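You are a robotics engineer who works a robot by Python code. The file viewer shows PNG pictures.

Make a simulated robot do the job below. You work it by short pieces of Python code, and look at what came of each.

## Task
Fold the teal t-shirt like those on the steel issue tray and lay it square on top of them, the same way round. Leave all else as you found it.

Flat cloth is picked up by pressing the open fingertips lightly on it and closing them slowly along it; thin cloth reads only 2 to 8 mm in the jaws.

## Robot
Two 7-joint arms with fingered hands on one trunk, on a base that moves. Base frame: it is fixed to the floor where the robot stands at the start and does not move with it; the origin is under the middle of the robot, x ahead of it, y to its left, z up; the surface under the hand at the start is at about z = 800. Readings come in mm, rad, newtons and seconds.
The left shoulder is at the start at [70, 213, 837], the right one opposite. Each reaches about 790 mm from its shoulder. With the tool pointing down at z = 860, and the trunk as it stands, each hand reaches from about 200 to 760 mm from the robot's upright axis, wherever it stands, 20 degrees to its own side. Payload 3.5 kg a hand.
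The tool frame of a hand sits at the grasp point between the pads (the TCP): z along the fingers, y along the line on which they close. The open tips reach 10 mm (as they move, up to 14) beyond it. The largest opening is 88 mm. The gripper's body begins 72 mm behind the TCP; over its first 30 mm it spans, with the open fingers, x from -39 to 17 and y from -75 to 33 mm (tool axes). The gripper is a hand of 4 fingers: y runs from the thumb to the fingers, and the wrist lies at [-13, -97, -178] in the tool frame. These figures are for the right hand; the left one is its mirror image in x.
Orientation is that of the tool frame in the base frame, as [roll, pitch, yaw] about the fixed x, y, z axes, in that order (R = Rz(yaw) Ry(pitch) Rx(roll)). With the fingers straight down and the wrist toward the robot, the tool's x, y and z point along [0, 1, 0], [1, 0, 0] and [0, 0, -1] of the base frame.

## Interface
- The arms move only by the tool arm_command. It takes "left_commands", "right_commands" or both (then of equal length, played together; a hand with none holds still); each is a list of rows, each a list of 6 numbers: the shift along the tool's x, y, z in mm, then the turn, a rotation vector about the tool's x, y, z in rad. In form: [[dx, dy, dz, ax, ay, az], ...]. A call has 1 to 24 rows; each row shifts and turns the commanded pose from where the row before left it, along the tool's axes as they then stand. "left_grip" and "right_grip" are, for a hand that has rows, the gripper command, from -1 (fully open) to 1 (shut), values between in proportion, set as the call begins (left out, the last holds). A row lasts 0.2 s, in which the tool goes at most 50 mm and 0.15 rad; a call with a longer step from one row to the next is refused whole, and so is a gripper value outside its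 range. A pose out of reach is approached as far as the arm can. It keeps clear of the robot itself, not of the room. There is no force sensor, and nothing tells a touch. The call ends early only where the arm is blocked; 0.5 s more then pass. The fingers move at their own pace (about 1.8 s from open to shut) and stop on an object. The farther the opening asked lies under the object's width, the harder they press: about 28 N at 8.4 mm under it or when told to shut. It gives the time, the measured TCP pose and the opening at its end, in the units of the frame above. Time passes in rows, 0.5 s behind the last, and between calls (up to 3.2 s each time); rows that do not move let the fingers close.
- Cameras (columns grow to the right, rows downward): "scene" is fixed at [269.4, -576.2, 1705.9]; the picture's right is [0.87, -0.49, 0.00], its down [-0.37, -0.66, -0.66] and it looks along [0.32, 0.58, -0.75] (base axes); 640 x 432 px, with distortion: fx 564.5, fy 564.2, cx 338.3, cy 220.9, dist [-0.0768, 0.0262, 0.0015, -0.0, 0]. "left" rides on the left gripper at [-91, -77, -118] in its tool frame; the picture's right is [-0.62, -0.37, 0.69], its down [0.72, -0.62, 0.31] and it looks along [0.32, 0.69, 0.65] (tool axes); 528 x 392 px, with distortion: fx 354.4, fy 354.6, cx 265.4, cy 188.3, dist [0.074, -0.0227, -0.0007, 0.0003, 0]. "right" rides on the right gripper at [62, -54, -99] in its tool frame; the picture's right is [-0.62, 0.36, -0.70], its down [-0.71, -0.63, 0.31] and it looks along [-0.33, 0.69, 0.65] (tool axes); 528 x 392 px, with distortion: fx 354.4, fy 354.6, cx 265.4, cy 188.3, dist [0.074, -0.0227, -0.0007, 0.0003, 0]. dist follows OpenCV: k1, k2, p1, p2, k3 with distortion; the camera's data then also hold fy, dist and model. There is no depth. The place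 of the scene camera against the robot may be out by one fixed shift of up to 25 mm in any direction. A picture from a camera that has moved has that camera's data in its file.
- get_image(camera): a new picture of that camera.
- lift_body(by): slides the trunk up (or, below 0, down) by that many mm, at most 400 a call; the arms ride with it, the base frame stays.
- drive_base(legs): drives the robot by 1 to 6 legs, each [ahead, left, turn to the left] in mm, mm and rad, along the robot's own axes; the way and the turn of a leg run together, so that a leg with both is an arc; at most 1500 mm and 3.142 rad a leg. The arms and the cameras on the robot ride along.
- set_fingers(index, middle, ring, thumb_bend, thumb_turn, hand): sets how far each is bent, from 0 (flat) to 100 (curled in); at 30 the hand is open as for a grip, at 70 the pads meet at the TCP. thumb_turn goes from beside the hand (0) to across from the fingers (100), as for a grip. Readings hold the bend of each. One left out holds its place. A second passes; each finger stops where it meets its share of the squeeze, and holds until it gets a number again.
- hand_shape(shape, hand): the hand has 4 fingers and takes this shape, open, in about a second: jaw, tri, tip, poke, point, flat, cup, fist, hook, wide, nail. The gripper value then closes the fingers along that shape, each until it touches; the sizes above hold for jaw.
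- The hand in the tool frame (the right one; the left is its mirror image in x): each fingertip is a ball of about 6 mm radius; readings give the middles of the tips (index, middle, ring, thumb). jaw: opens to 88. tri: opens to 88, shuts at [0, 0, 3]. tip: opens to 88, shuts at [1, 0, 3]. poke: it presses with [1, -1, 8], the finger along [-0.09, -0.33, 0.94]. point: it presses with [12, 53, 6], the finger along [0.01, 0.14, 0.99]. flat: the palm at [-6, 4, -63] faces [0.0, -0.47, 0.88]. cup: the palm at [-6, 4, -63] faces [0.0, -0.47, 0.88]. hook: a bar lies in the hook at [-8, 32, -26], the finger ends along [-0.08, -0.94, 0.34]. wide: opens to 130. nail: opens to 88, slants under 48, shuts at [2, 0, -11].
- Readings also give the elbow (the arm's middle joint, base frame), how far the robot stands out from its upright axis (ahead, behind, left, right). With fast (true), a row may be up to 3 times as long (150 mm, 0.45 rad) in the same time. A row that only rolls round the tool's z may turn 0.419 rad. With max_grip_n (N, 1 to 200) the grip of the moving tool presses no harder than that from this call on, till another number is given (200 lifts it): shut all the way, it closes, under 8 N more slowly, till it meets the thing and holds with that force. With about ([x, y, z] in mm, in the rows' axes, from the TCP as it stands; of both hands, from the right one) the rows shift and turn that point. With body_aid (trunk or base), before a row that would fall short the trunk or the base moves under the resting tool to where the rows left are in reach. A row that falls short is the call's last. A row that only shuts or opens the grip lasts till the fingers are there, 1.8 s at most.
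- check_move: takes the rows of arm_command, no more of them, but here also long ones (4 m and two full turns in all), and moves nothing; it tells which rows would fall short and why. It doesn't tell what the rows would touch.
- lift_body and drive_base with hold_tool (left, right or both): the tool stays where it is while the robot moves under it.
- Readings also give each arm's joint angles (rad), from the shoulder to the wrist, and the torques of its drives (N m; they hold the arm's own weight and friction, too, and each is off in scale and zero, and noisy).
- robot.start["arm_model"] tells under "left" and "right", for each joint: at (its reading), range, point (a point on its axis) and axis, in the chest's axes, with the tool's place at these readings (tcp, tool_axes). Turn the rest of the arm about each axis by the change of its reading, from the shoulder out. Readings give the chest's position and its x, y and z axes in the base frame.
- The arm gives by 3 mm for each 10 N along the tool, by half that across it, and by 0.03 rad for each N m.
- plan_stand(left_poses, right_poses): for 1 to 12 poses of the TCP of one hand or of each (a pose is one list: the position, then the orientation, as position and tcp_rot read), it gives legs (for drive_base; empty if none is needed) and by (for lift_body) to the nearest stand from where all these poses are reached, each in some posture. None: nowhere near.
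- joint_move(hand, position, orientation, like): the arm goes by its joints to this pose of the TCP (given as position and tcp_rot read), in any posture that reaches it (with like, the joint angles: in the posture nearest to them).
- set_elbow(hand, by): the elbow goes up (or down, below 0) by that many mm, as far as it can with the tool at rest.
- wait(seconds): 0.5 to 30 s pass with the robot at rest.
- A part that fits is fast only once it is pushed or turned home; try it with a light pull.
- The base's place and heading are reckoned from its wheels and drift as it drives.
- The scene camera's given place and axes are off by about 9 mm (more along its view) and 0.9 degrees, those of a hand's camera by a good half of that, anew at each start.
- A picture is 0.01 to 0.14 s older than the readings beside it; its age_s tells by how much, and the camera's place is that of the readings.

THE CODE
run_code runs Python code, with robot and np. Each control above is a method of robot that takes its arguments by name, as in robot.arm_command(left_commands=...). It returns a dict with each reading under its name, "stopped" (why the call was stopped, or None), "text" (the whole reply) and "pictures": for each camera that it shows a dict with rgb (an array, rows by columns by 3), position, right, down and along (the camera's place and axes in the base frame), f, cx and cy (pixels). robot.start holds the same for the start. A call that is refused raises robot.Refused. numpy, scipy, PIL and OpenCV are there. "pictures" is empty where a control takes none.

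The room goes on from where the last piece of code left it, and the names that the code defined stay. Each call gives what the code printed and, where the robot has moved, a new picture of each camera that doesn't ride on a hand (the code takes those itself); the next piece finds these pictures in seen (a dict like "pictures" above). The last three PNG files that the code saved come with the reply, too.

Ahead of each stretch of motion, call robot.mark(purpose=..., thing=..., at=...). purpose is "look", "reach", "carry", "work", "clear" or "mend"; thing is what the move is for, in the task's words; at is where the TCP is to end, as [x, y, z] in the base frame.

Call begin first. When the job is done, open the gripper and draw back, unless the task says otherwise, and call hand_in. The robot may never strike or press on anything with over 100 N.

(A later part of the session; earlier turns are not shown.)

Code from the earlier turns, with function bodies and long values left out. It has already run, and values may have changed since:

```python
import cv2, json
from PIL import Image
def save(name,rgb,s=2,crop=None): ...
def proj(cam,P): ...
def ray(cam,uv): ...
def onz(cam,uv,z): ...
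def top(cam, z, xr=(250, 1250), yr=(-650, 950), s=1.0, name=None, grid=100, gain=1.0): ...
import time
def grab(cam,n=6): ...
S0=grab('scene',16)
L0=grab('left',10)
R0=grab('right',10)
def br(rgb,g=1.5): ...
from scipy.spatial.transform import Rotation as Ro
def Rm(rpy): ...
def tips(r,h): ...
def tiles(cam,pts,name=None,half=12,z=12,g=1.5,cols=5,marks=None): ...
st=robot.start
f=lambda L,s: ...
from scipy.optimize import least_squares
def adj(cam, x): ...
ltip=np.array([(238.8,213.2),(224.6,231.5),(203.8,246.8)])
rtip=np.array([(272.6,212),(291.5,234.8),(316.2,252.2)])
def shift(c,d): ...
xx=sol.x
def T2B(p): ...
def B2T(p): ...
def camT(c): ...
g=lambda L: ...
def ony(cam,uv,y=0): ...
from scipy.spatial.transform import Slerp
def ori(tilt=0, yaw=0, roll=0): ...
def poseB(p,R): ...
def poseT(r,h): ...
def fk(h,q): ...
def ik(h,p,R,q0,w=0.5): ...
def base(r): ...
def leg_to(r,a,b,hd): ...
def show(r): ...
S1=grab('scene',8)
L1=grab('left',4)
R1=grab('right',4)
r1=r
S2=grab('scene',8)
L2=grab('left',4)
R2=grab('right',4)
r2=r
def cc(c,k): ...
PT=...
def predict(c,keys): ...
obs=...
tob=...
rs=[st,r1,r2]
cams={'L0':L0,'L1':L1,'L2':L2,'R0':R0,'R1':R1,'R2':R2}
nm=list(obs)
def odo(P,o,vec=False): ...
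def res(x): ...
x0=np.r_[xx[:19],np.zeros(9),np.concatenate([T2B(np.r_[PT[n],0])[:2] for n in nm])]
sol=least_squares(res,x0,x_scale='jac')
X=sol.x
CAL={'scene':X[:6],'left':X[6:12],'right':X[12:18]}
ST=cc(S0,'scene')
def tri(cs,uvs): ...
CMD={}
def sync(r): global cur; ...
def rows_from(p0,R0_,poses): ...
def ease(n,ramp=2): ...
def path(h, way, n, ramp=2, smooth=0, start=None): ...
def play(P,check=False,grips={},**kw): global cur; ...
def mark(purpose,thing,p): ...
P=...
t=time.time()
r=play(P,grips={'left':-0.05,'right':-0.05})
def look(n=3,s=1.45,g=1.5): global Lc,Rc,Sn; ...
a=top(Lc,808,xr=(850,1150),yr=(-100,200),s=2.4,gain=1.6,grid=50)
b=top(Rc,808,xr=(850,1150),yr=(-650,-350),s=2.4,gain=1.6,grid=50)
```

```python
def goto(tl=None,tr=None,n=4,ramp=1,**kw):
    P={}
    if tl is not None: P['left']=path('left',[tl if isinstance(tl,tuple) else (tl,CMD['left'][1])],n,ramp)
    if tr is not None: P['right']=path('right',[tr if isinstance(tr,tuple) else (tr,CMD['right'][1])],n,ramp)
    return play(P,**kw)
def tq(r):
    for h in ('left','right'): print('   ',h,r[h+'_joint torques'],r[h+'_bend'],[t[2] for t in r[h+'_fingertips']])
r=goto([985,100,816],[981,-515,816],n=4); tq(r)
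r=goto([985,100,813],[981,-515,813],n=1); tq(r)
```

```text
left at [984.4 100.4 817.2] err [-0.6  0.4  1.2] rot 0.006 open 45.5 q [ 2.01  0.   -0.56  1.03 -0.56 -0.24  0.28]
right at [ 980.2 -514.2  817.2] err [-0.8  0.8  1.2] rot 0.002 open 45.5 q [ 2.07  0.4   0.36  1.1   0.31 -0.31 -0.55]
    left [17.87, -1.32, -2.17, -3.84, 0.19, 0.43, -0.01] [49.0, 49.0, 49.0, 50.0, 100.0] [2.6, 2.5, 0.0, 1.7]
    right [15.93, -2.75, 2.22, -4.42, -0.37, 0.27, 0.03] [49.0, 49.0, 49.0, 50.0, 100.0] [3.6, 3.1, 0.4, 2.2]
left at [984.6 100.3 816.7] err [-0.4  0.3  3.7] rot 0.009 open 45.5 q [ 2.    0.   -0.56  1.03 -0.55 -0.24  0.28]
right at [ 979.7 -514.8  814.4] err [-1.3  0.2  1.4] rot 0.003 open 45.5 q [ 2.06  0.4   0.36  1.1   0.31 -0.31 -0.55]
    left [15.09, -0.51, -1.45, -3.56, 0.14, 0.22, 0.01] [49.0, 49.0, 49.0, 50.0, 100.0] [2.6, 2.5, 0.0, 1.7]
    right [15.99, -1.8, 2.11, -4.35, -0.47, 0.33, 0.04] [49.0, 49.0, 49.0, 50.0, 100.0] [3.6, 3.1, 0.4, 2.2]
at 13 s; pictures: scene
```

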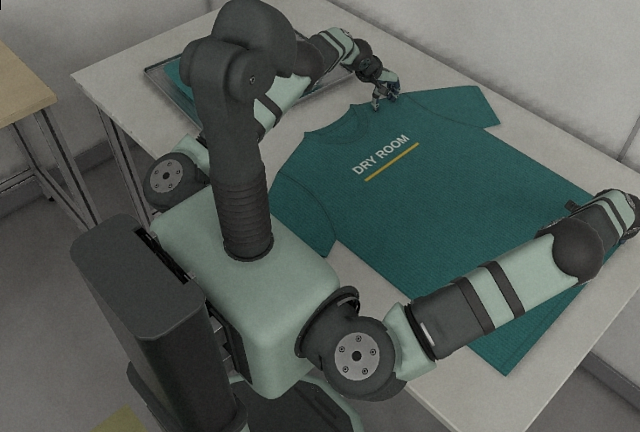

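```python
r=goto(None,[981,-515,810],n=1); tq(r)
if poseT(r,'right')[0][2]-810<2.6:
    r=goto(None,[981,-515,807.5],n=1); tq(r)
look()
```

```text
right at [ 980.7 -514.3  811.3] err [-0.3  0.7  1.3] rot 0.002 open 45.5 q [ 2.05  0.4   0.36  1.09  0.31 -0.3  -0.55]
    left [14.85, -0.47, -1.47, -3.32, 0.01, 0.01, 0.05] [49.0, 49.0, 49.0, 46.0, 100.0] [2.6, 2.5, 0.0, 2.2]
    right [15.51, -2.5, 1.95, -3.91, -0.39, 0.21, 0.02] [49.0, 49.0, 49.0, 50.0, 100.0] [3.6, 3.1, 0.4, 1.8]
right at [ 980.8 -514.3  811.1] err [-0.2  0.7  3.6] rot 0.004 open 45.5 q [ 2.05  0.4   0.36  1.09  0.3  -0.3  -0.55]
    left [15.37, -1.14, -1.81, -3.4, 0.27, 0.17, 0.01] [49.0, 49.0, 49.0, 50.0, 100.0] [2.6, 2.5, 0.0, 2.7]
    right [13.35, -2.07, 1.25, -3.33, -0.21, 0.06, -0.03] [49.0, 49.0, 49.0, 50.0, 100.0] [3.6, 3.1, 0.4, 1.8]
at 14 s; pictures: scene, h.png
```

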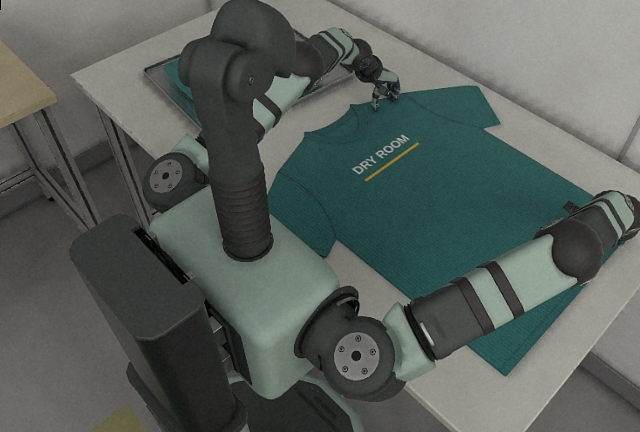

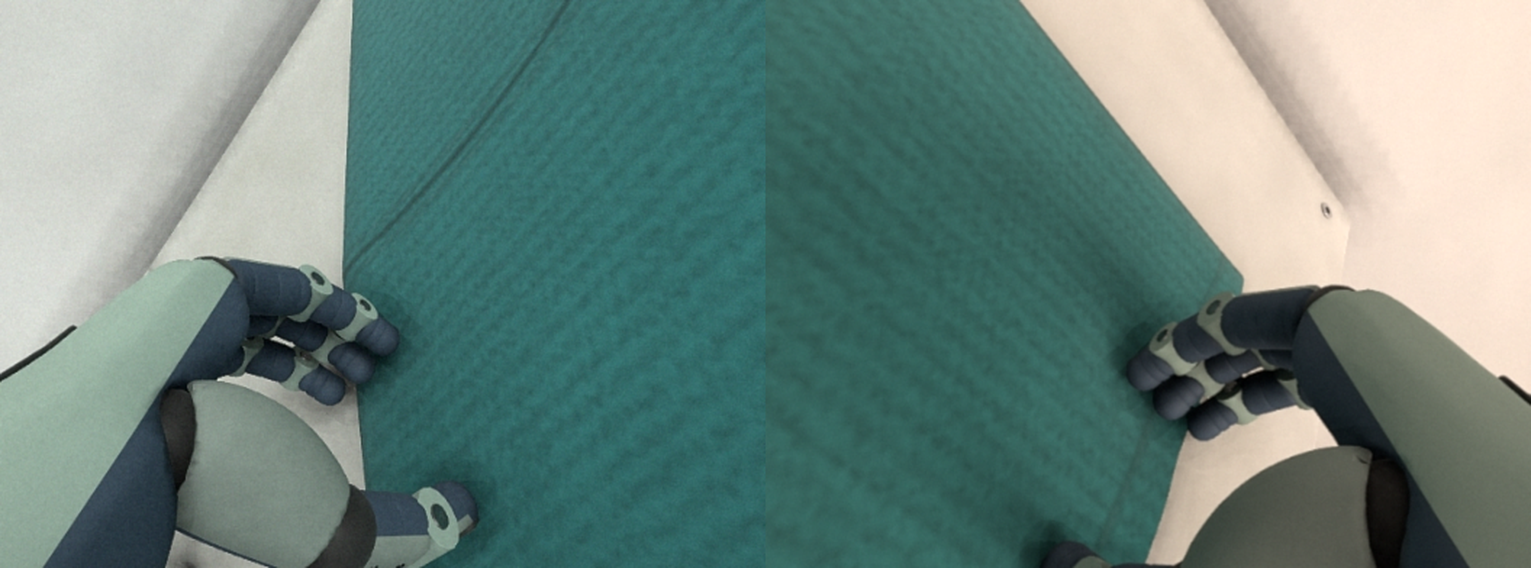

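```python
mark('work','teal t-shirt',[985,100,812])
r=goto([985,100,812],[981,-515,806.5],n=2,grips={'left':0.45,'right':0.45}); tq(r)
look(2); h1=np.hstack([Lc['rgb'],Rc['rgb']])
r=goto([985,100,812],[981,-515,806.5],n=3,grips={'left':1,'right':1}); tq(r)
print(r['left_fingertips'],r['right_fingertips'])
look(2); save('h.png',br(np.vstack([h1,np.hstack([Lc['rgb'],Rc['rgb']])])),1.45)
```

```text
left at [984.7 100.  814.5] err [-0.3 -0.   2.5] rot 0.008 open 22.7 q [ 2.    0.   -0.55  1.02 -0.55 -0.24  0.28]
right at [ 982.1 -514.1  811. ] err [1.1 0.9 4.5] rot 0.004 open 27.7 q [ 2.05  0.4   0.36  1.08  0.3  -0.3  -0.55]
    left [16.43, -0.46, -2.14, -2.94, 0.33, 0.2, -0.04] [68.0, 65.0, 60.0, 86.0, 100.0] [0.5, 1.1, -0.5, -2.4]
    right [13.41, -2.06, 1.07, -2.28, 0.15, -0.23, -0.03] [58.0, 59.0, 59.0, 56.0, 100.0] [3.1, 2.9, -0.2, 2.9]
left at [984.8 100.9 816.5] err [-0.2  0.9  4.5] rot 0.01 open 5.0 q [ 2.    0.   -0.55  1.02 -0.55 -0.24  0.28]
right at [ 981.5 -513.5  810.6] err [0.5 1.5 4.1] rot 0.004 open 3.4 q [ 2.05  0.4   0.36  1.08  0.3  -0.3  -0.55]
    left [14.66, -0.88, -1.55, -2.74, 0.03, -0.12, 0.0] [68.0, 68.0, 71.0, 68.0, 100.0] [3.1, 2.8, 1.3, 0.5]
    right [12.74, -1.74, 0.68, -3.04, 0.13, 0.02, -0.04] [70.0, 70.0, 71.0, 67.0, 100.0] [3.0, 1.2, 1.3, 1.0]
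[[-4.9, 7.9, 3.1], [7.9, 8.8, 2.8], [23.6, 3.5, 1.3], [-0.6, -3.9, 0.5]] [[5.3, 5.8, 3.0], [-7.7, 5.5, 1.2], [-22.6, 2.5, 1.3], [0.9, -5.9, 1.0]]
at 18 s; pictures: scene, h.png
```

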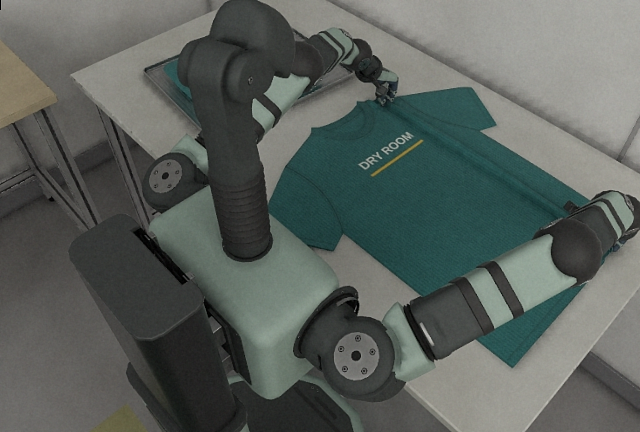

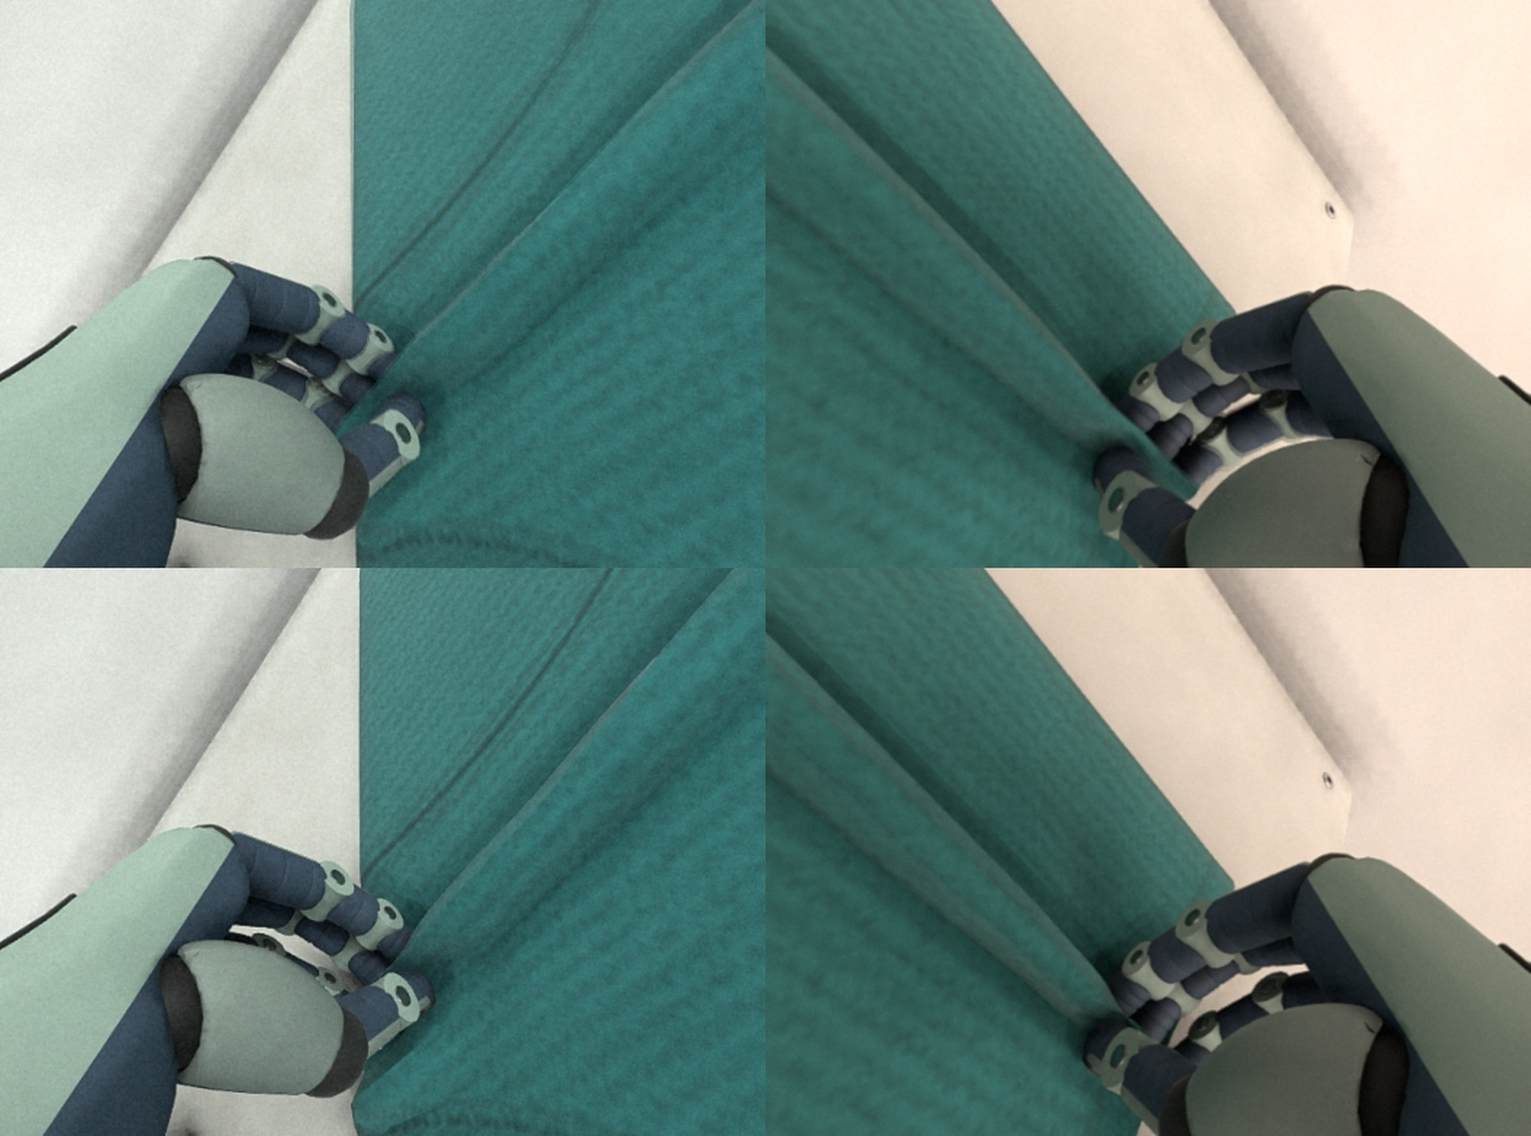

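```python
def chk(ways,n=24):
    P={h:path(h,ways[h],n,ramp=0) for h in ways}
    args={h+'_commands':rows_from(*CMD[h],P[h]) for h in P}
    c=robot.check_move(**args); return '\n'.join(l for l in c['text'].split('\n') if 'fingertips' not in l)
for up in (120,220):
  for t_top,t_end in ((50,10),(50,30)):
    W={h:[([990,b,1000],ori(15)),([1060,b,1325-up],ori(t_top)),([520,b,825-up],ori(t_end))] for h,b in (('left',100),('right',-515))}
    print(up,t_top,t_end,chk(W))
```

```text
120 50 10 left hand would fall short: row 18, 19, 20, 21, 22, 23, 24 (row 18: joint 4 at its end (1 is at the shoulder); short by 14.0 mm and 0.017 rad; the last pose is in reach with the trunk moved by 100.0 mm; with body_aid the robot looks for a place from which the rows are in reach)
right hand would fall short: row 18, 19, 20, 21, 22, 23, 24 (row 18: joint 4 at its end (1 is at the shoulder); short by 11.0 mm and 0.017 rad; the last pose is in reach with the trunk moved by 100.0 mm; with body_aid the robot looks for a place from which the rows are in reach)
120 50 30 left hand would fall short: row 18, 19, 20, 21, 22, 23, 24 (row 18: joint 4 at its end (1 is at the shoulder); short by 45.0 mm and 0.017 rad; the last pose is in reach with the trunk moved by 50.0 mm; with body_aid the robot looks for a place from which the rows are in reach)
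right hand would fall short: row 18, 19, 20, 21, 22, 23, 24 (row 18: joint 4 at its end (1 is at the shoulder); short by 41.0 mm and 0.017 rad; the last pose is in reach with the trunk moved by 50.0 mm; with body_aid the robot looks for a place from which the rows are in reach)
220 50 10 left hand would fall short: row 20 (row 20: joint 4 at its end (1 is at the shoulder); short by 47.0 mm and 0.052 rad; another posture of the arm reaches the last pose; with body_aid the robot looks for a place from which the rows are in reach)
right hand would fall short: row 20 (row 20: joint 4 at its end (1 is at the shoulder); short by 24.0 mm and 0.017 rad; another posture of the arm reaches the last pose; with body_aid the robot looks for a place from which the rows are in reach)
220 50 30 every row is in reach
at 18 s; pictures: scene
```

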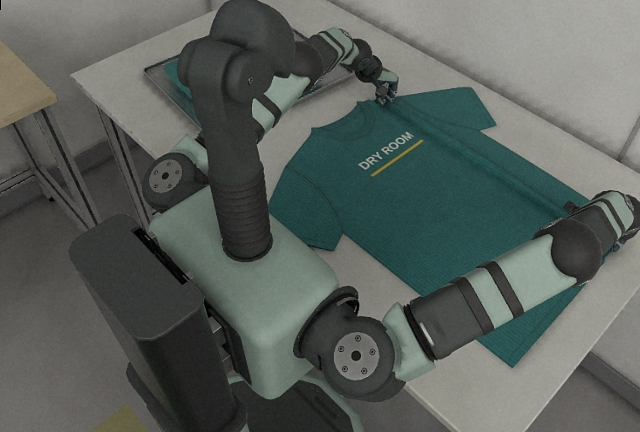

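```python
mark('work','teal t-shirt',[1060,100,1325])
r=goto([985,102,900],[982,-517,895],n=6,ramp=2); tq(r)
look(3)
save('a.png',br(Sn['rgb'],1.5),3.5,(240,50,640,400))
```

```text
left at [984.5 101.8 900.7] err [-0.5 -0.2  0.7] rot 0.007 open 4.9 q [ 2.15  0.02 -0.55  0.99 -0.61 -0.42  0.3 ]
right at [ 982.2 -515.9  895.3] err [0.2 1.1 0.3] rot 0.004 open 0.2 q [ 2.2   0.37  0.33  1.05  0.37 -0.47 -0.55]
    left [18.31, -1.49, -2.16, -4.43, 0.42, 0.56, 0.01] [68.0, 68.0, 71.0, 68.0, 100.0] [3.1, 2.8, 1.3, 1.0]
    right [16.59, -1.78, 1.39, -4.69, -0.2, 0.49, -0.03] [68.0, 70.0, 72.0, 68.0, 100.0] [4.2, 2.7, 0.7, 2.2]
at 20 s; pictures: scene, h.png, a.png
```

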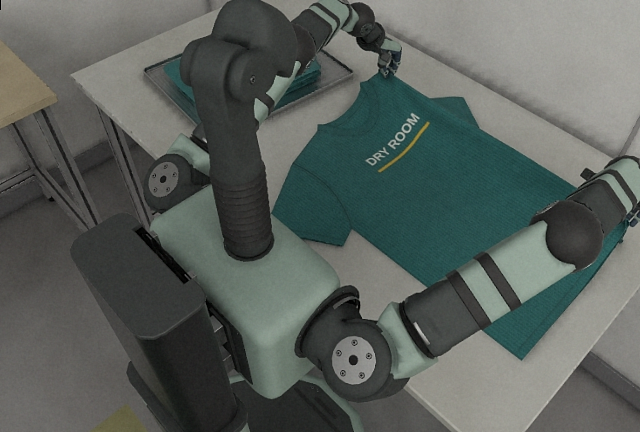

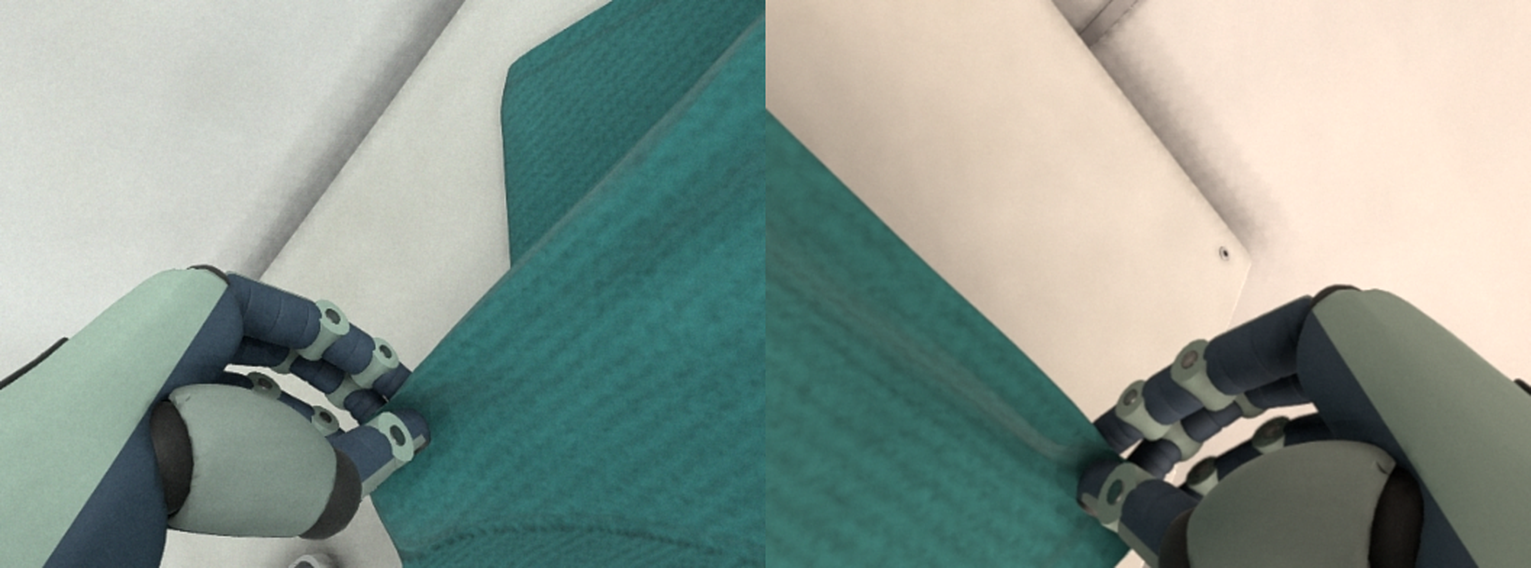

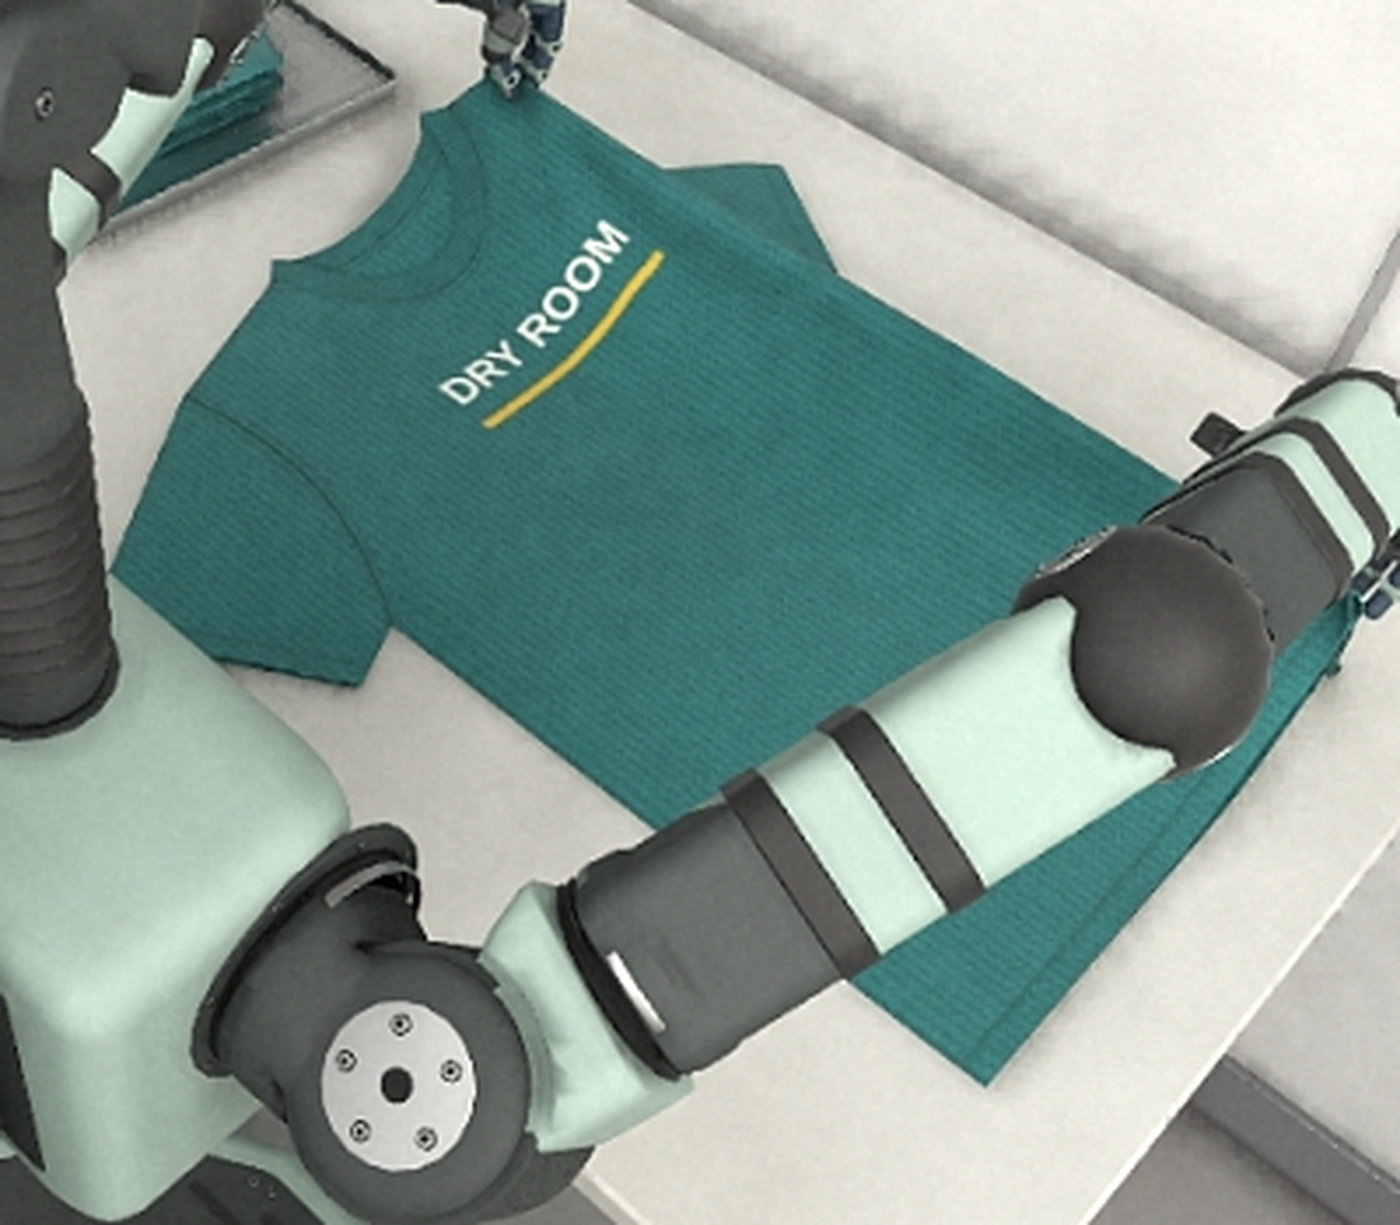

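```python
Sn=cc(grab('scene',12),'scene'); Rc=cc(grab('right',6),'right')
pr,Rr=poseT(cur,'right')
print(proj(Sn,pr),proj(Sn,[[982,-540,805],[1060,-540,805],[900,-540,805],[800,-540,805]]))
save('a.png',br(Sn['rgb'],2),9,(530,180,640,320))
save('b.png',br(Rc['rgb'],2),5,(120,200,400,392))
print(cur['right_fingertips'],cur['left_fingertips'])
```

```text
[621.169 216.039] [[614.392 251.437]
 [631.823 231.001]
 [594.663 274.454]
 [568.429 304.864]]
[[5.6, 5.8, 4.2], [-7.3, 4.8, 2.7], [-23.3, 0.1, 0.7], [1.2, -5.7, 2.2]] [[-4.9, 7.9, 3.1], [7.9, 8.8, 2.8], [23.6, 3.5, 1.3], [-2.1, -3.5, 1.0]]
at 20 s; pictures: a.png, b.png
```

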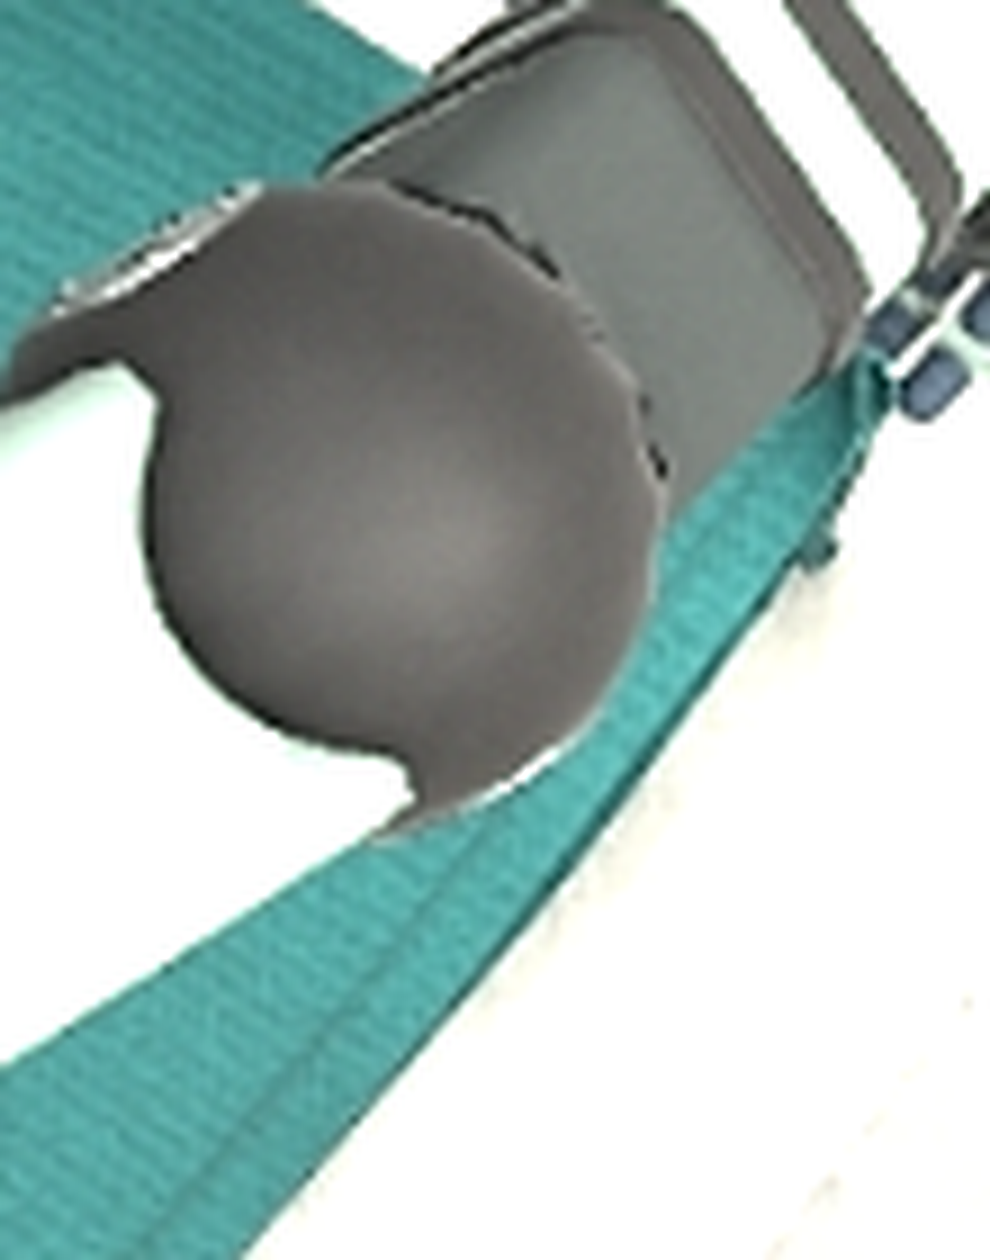

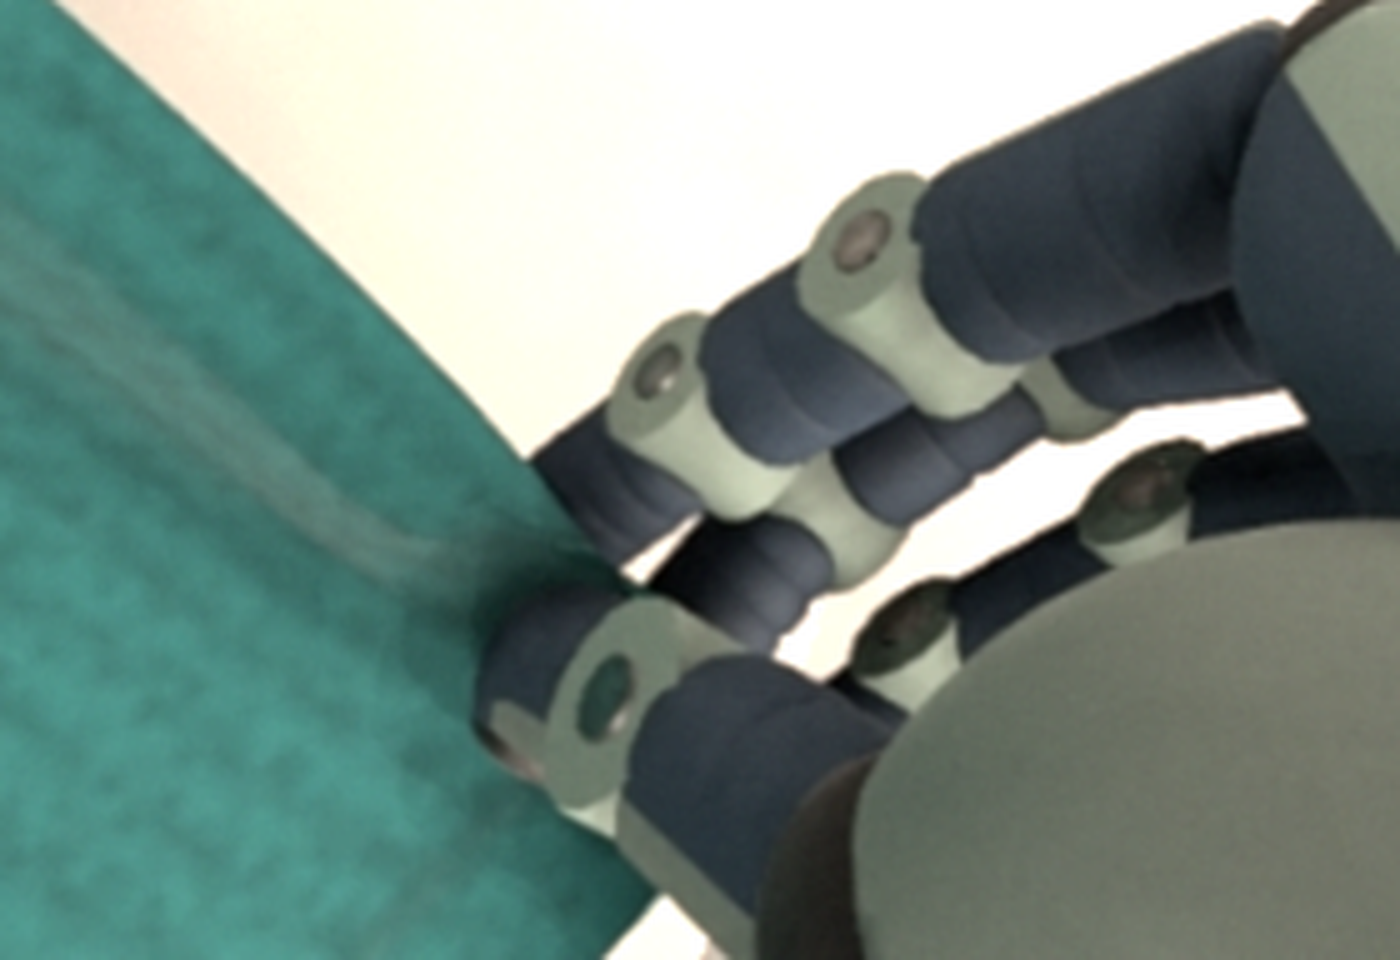

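```python
def onplane(cam,uv,n,p0):
    d=ray(cam,uv); t=((np.array(p0)-cam['position'])@n)/(d@n); return cam['position']+d*t[:,None]
print('right ridge',onplane(Rc,[(244,314),(224,292),(200,268),(130,200)],np.array([1.,0,0]),pr)-pr)
pl,_=poseT(cur,'left')
print('left ridge',onplane(Lc,f([(385,400),(420,362),(510,268),(700,55)],1.45),np.array([1.,0,0]),pl)-pl)
print('near hem corner',onz(Sn,[(240+988/3.5,50+1087/3.5)],806),'pit',onz(Sn,[(240+392/3.5,50+627/3.5)],806),'far corner',onz(Sn,[(530+815/9,180+565/9)],805))
# view of the hem plane b=-539, stretched
As=np.arange(620,1100,1/3); Zs=np.arange(930,760,-1/3); A,Z=np.meshgrid(As,Zs)
uv=proj(Sn,np.stack([A,np.full_like(A,-539),Z],-1)).astype(np.float32)
im=br(cv2.remap(Sn['rgb'],uv[...,0],uv[...,1],cv2.INTER_CUBIC),1.9)
cv2.line(im,(0,(930-804)*3),(im.shape[1],(930-804)*3),(255,0,0),1)
Image.fromarray(im).save('a.png')
```

```text
right ridge [[ 0.     2.375  1.137]
 [ 0.    16.004  2.831]
 [ 0.    30.112  3.561]
 [ 0.    65.423  4.925]]
left ridge [[   0.      -7.996   11.101]
 [   0.     -24.582   11.446]
 [   0.     -61.33    11.356]
 [   0.    -121.458   15.485]]
near hem corner [[ 639.795 -543.127  806.   ]] pit [[ 634.933 -129.584  806.   ]] far corner [[1012.496 -538.161  805.   ]]
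at 20 s; pictures: a.png
```

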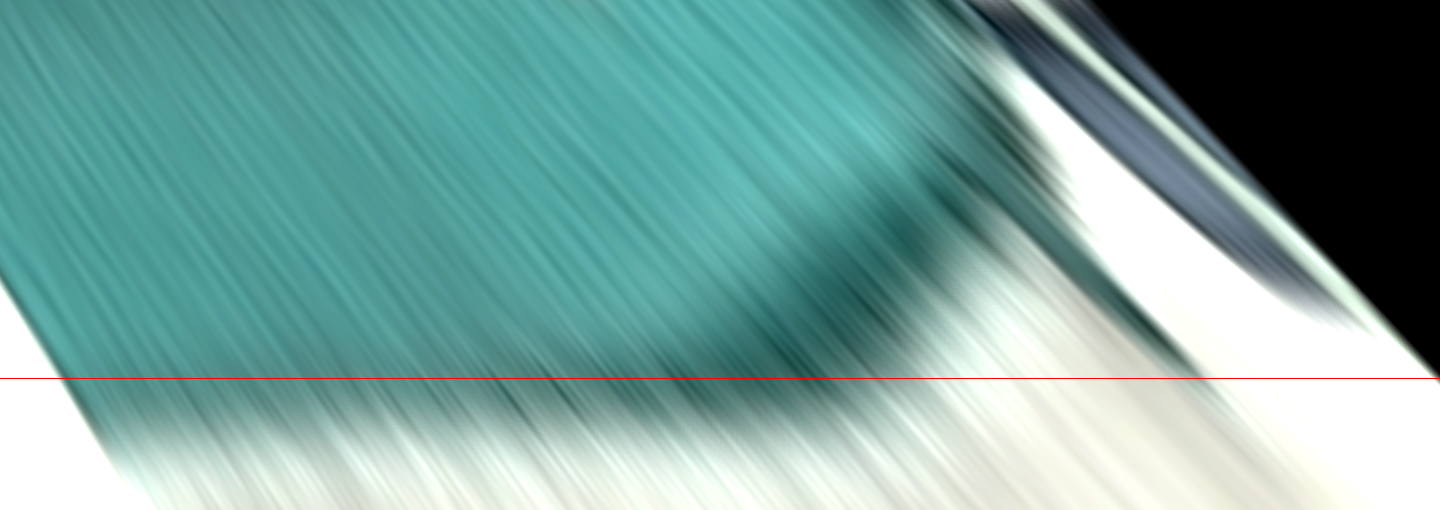

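```python
def hemview(S,b=-539,name=None):
    As=np.arange(700,1100,1/2); Zs=np.arange(960,760,-1/2); A,Z=np.meshgrid(As,Zs)
    uv=proj(S,np.stack([A,np.full_like(A,b),Z],-1)).astype(np.float32)
    im=br(cv2.remap(S['rgb'],uv[...,0],uv[...,1],cv2.INTER_CUBIC),1.9)
    cv2.line(im,(0,(960-804)*2),(im.shape[1],(960-804)*2),(255,0,0),1)
    if name: Image.fromarray(im).save(name)
    return im
mark('mend','teal t-shirt',[982,-515,845])
r=goto(None,[982,-515,874],n=2)
r=goto(None,[982,-515,868],n=3,grips={'right':-0.1})
look(4)
save('a.png',br(Sn['rgb'],1.8),6,(500,170,640,330)); hemview(Sn,name='b.png');
```

```text
right at [ 982.6 -514.6  874.3] err [0.6 0.4 0.3] rot 0.003 open 0.0 q [ 2.17  0.38  0.34  1.07  0.35 -0.43 -0.54]
right at [ 981.8 -514.9  868.2] err [-0.2  0.1  0.2] rot 0.003 open 46.3 q [ 2.16  0.38  0.34  1.08  0.35 -0.42 -0.54]
at 23 s; pictures: scene, h.png, a.png, b.png
```

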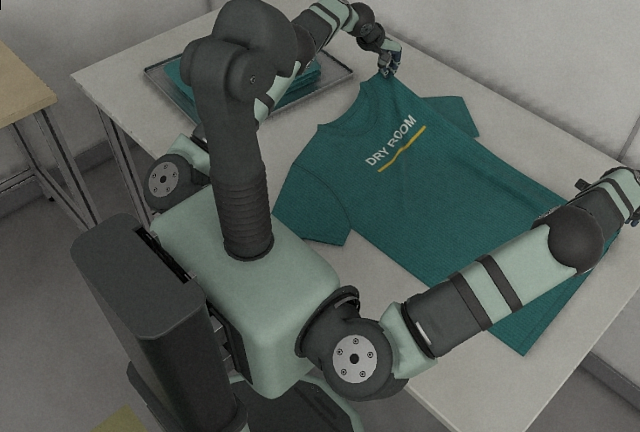

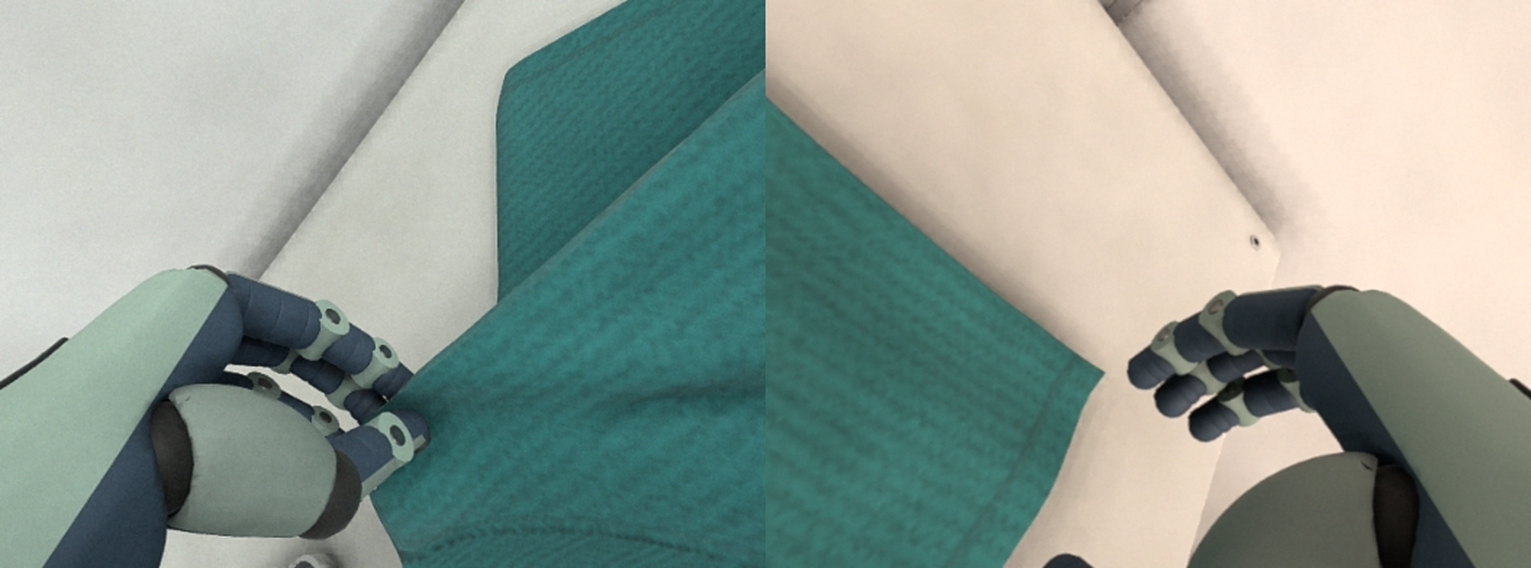

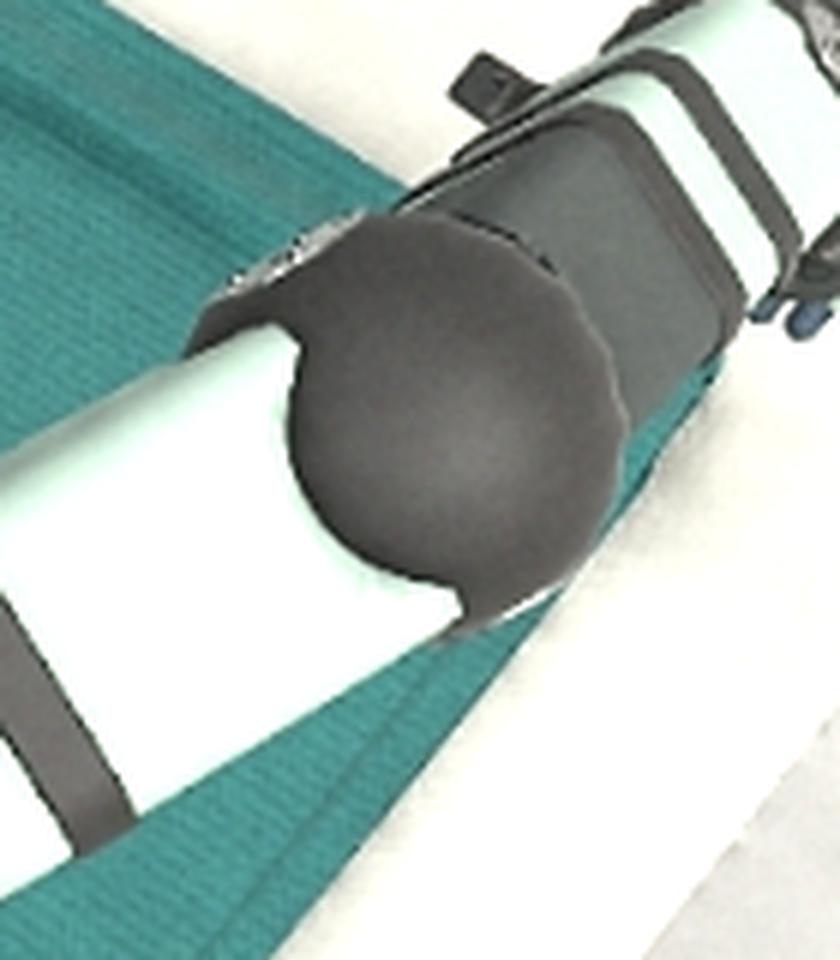

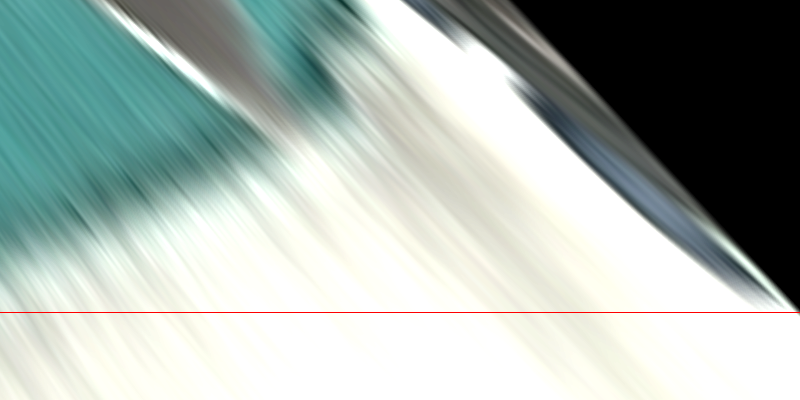

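```python
a=top(Rc,808,xr=(850,1150),yr=(-600,-300),s=2.4,gain=1.7,grid=50)
b=top(Sn,808,xr=(500,1220),yr=(-620,220),s=1,gain=1.5,grid=100)
Image.fromarray(np.hstack([a,b])).save('a.png')
cuv=((1105-765.6)/1.45,373/1.45)
print(tri([Rc,Sn],[cuv,(500+725/6,170+355/6)]))
for z in (805,815,830): print(onz(Rc,[cuv,((1085-765.6)/1.45,405/1.45),((1050-765.6)/1.45,495/1.45),((1005-765.6)/1.45,567/1.45),(0,97/1.45)],z).round(0).tolist())
save('b.png',br(Rc['rgb'],2),3)
```

```text
(array([1033.069, -522.389,  818.133]), [array([ 0.1, -0. ]), array([-0.,  0.])])
[[1042.0, -529.0, 805.0], [1024.0, -528.0, 805.0], [987.0, -534.0, 805.0], [960.0, -532.0, 805.0], [1027.0, -373.0, 805.0]]
[[1035.0, -524.0, 815.0], [1018.0, -523.0, 815.0], [983.0, -529.0, 815.0], [957.0, -527.0, 815.0], [1020.0, -376.0, 815.0]]
[[1025.0, -516.0, 830.0], [1009.0, -515.0, 830.0], [977.0, -520.0, 830.0], [954.0, -519.0, 830.0], [1011.0, -382.0, 830.0]]
at 23 s; pictures: a.png, b.png
```

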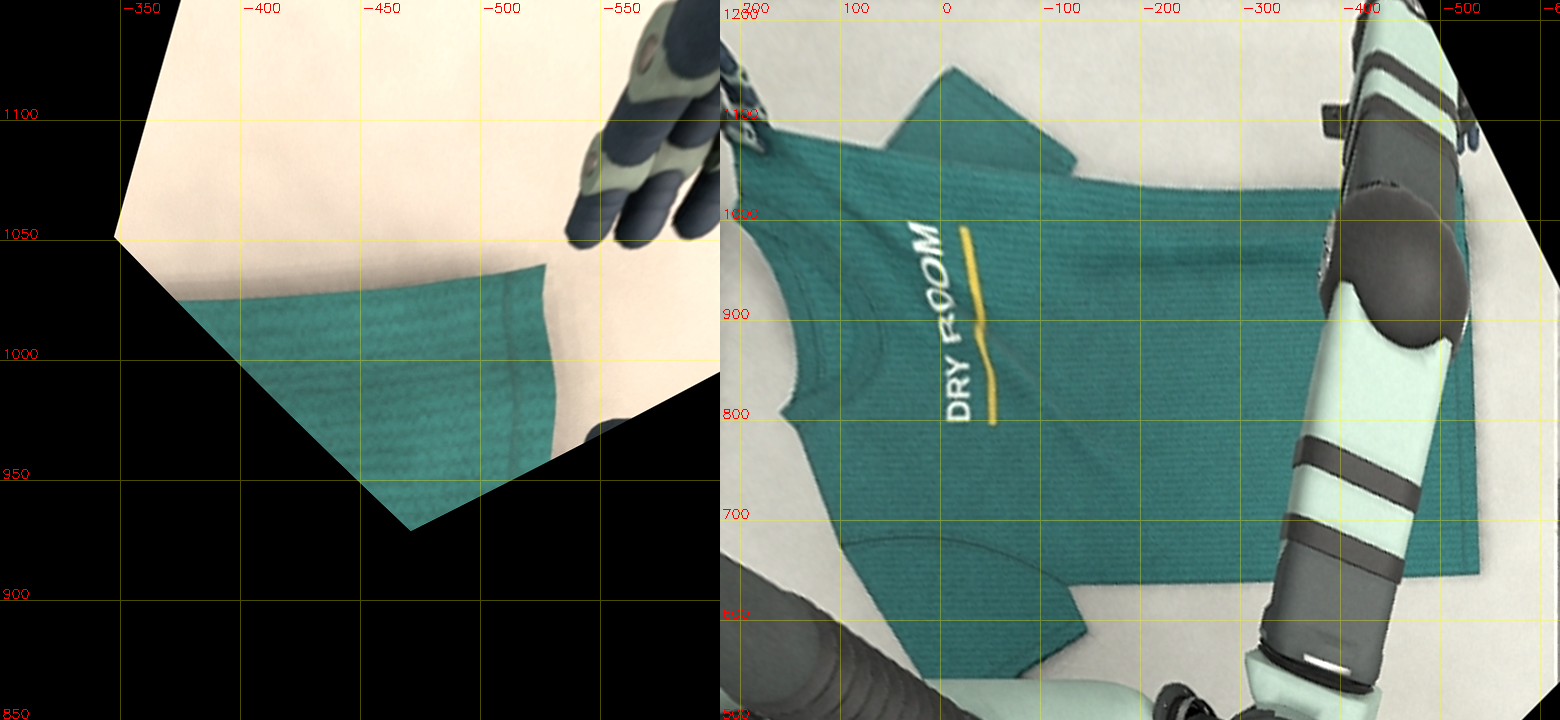

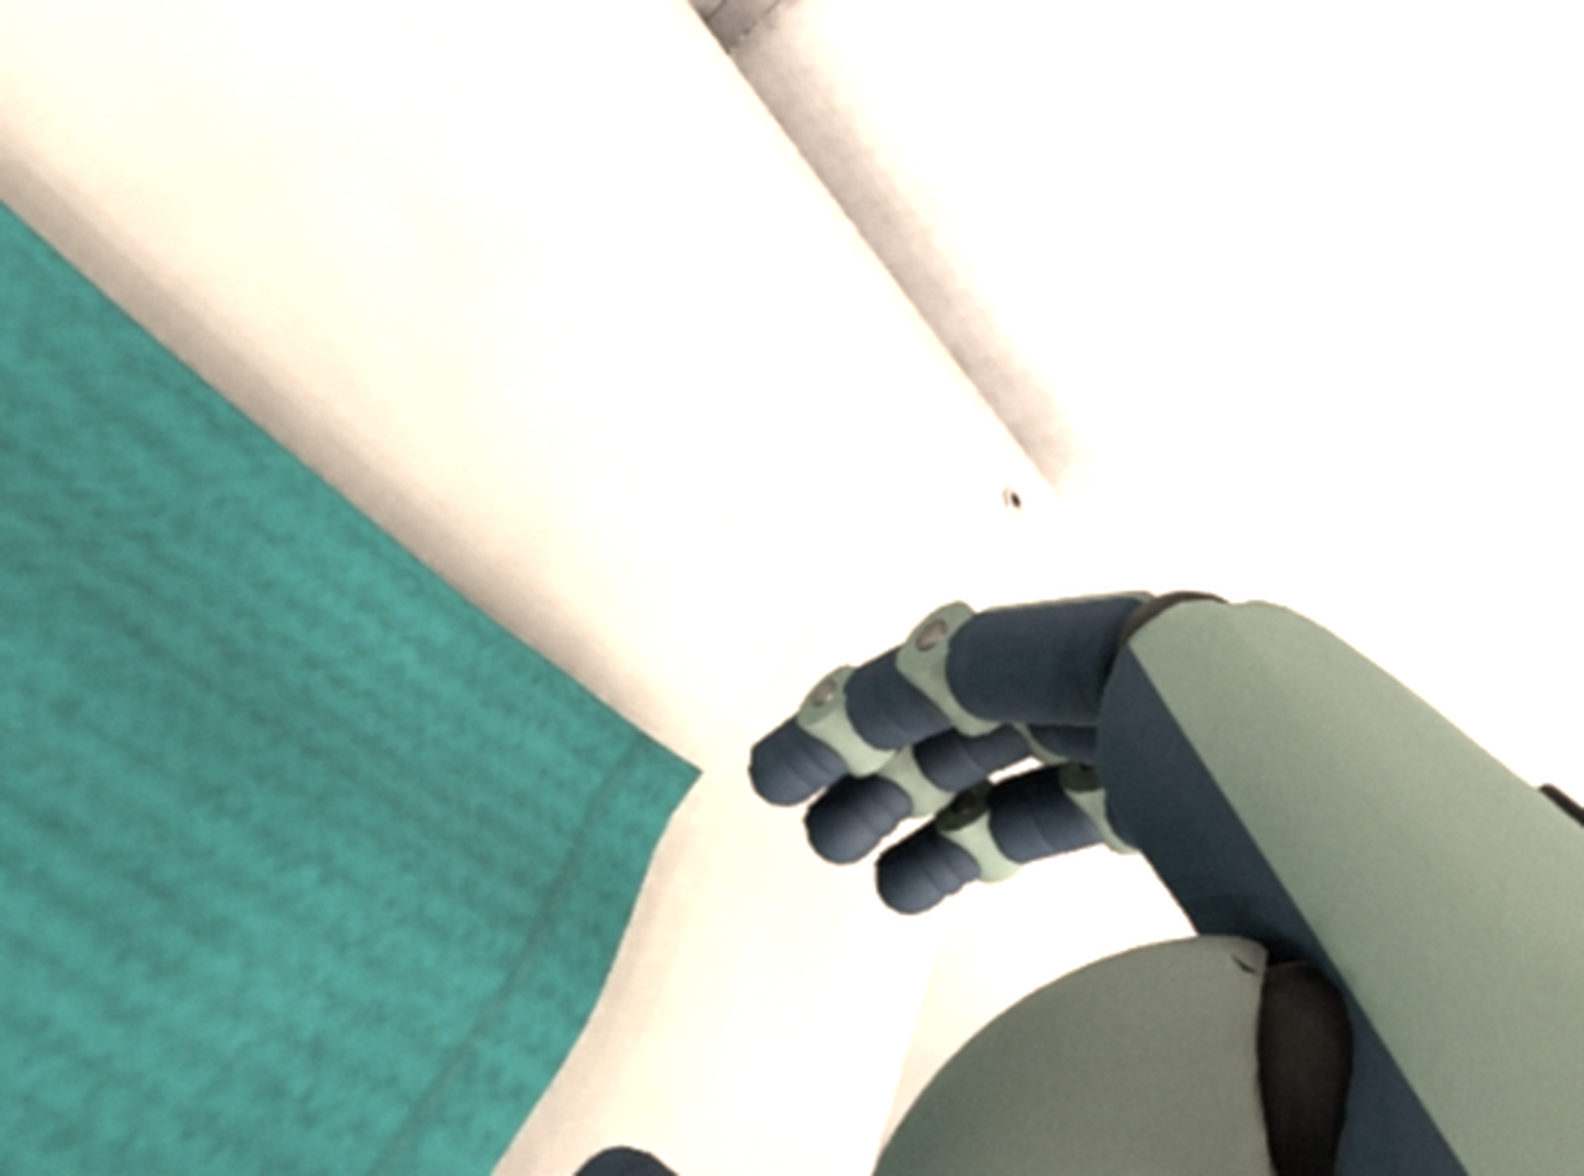

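```python
mark('mend','teal t-shirt',[755,-498,811])
P={'right':path('right',[([890,-498,850],ori()),([885,-498,808],ori())],7,smooth=25)}
r=play(P); tq(r)
look(2)
```

```text
right at [ 885.7 -497.7  811.2] err [0.7 0.3 3.2] rot 0.007 open 48.1 q [ 2.33  0.56  0.33  1.68  0.38  0.01 -0.52]
    left [17.3, -0.9, -1.49, -5.04, 0.41, 0.38, 0.08] [68.0, 68.0, 71.0, 68.0, 100.0] [3.1, 2.8, 1.4, 1.0]
    right [10.34, -4.04, 2.07, -2.01, -0.1, -0.22, 0.0] [48.0, 48.0, 48.0, 50.0, 100.0] [2.7, 2.9, 0.4, 2.1]
at 24 s; pictures: scene, h.png
```

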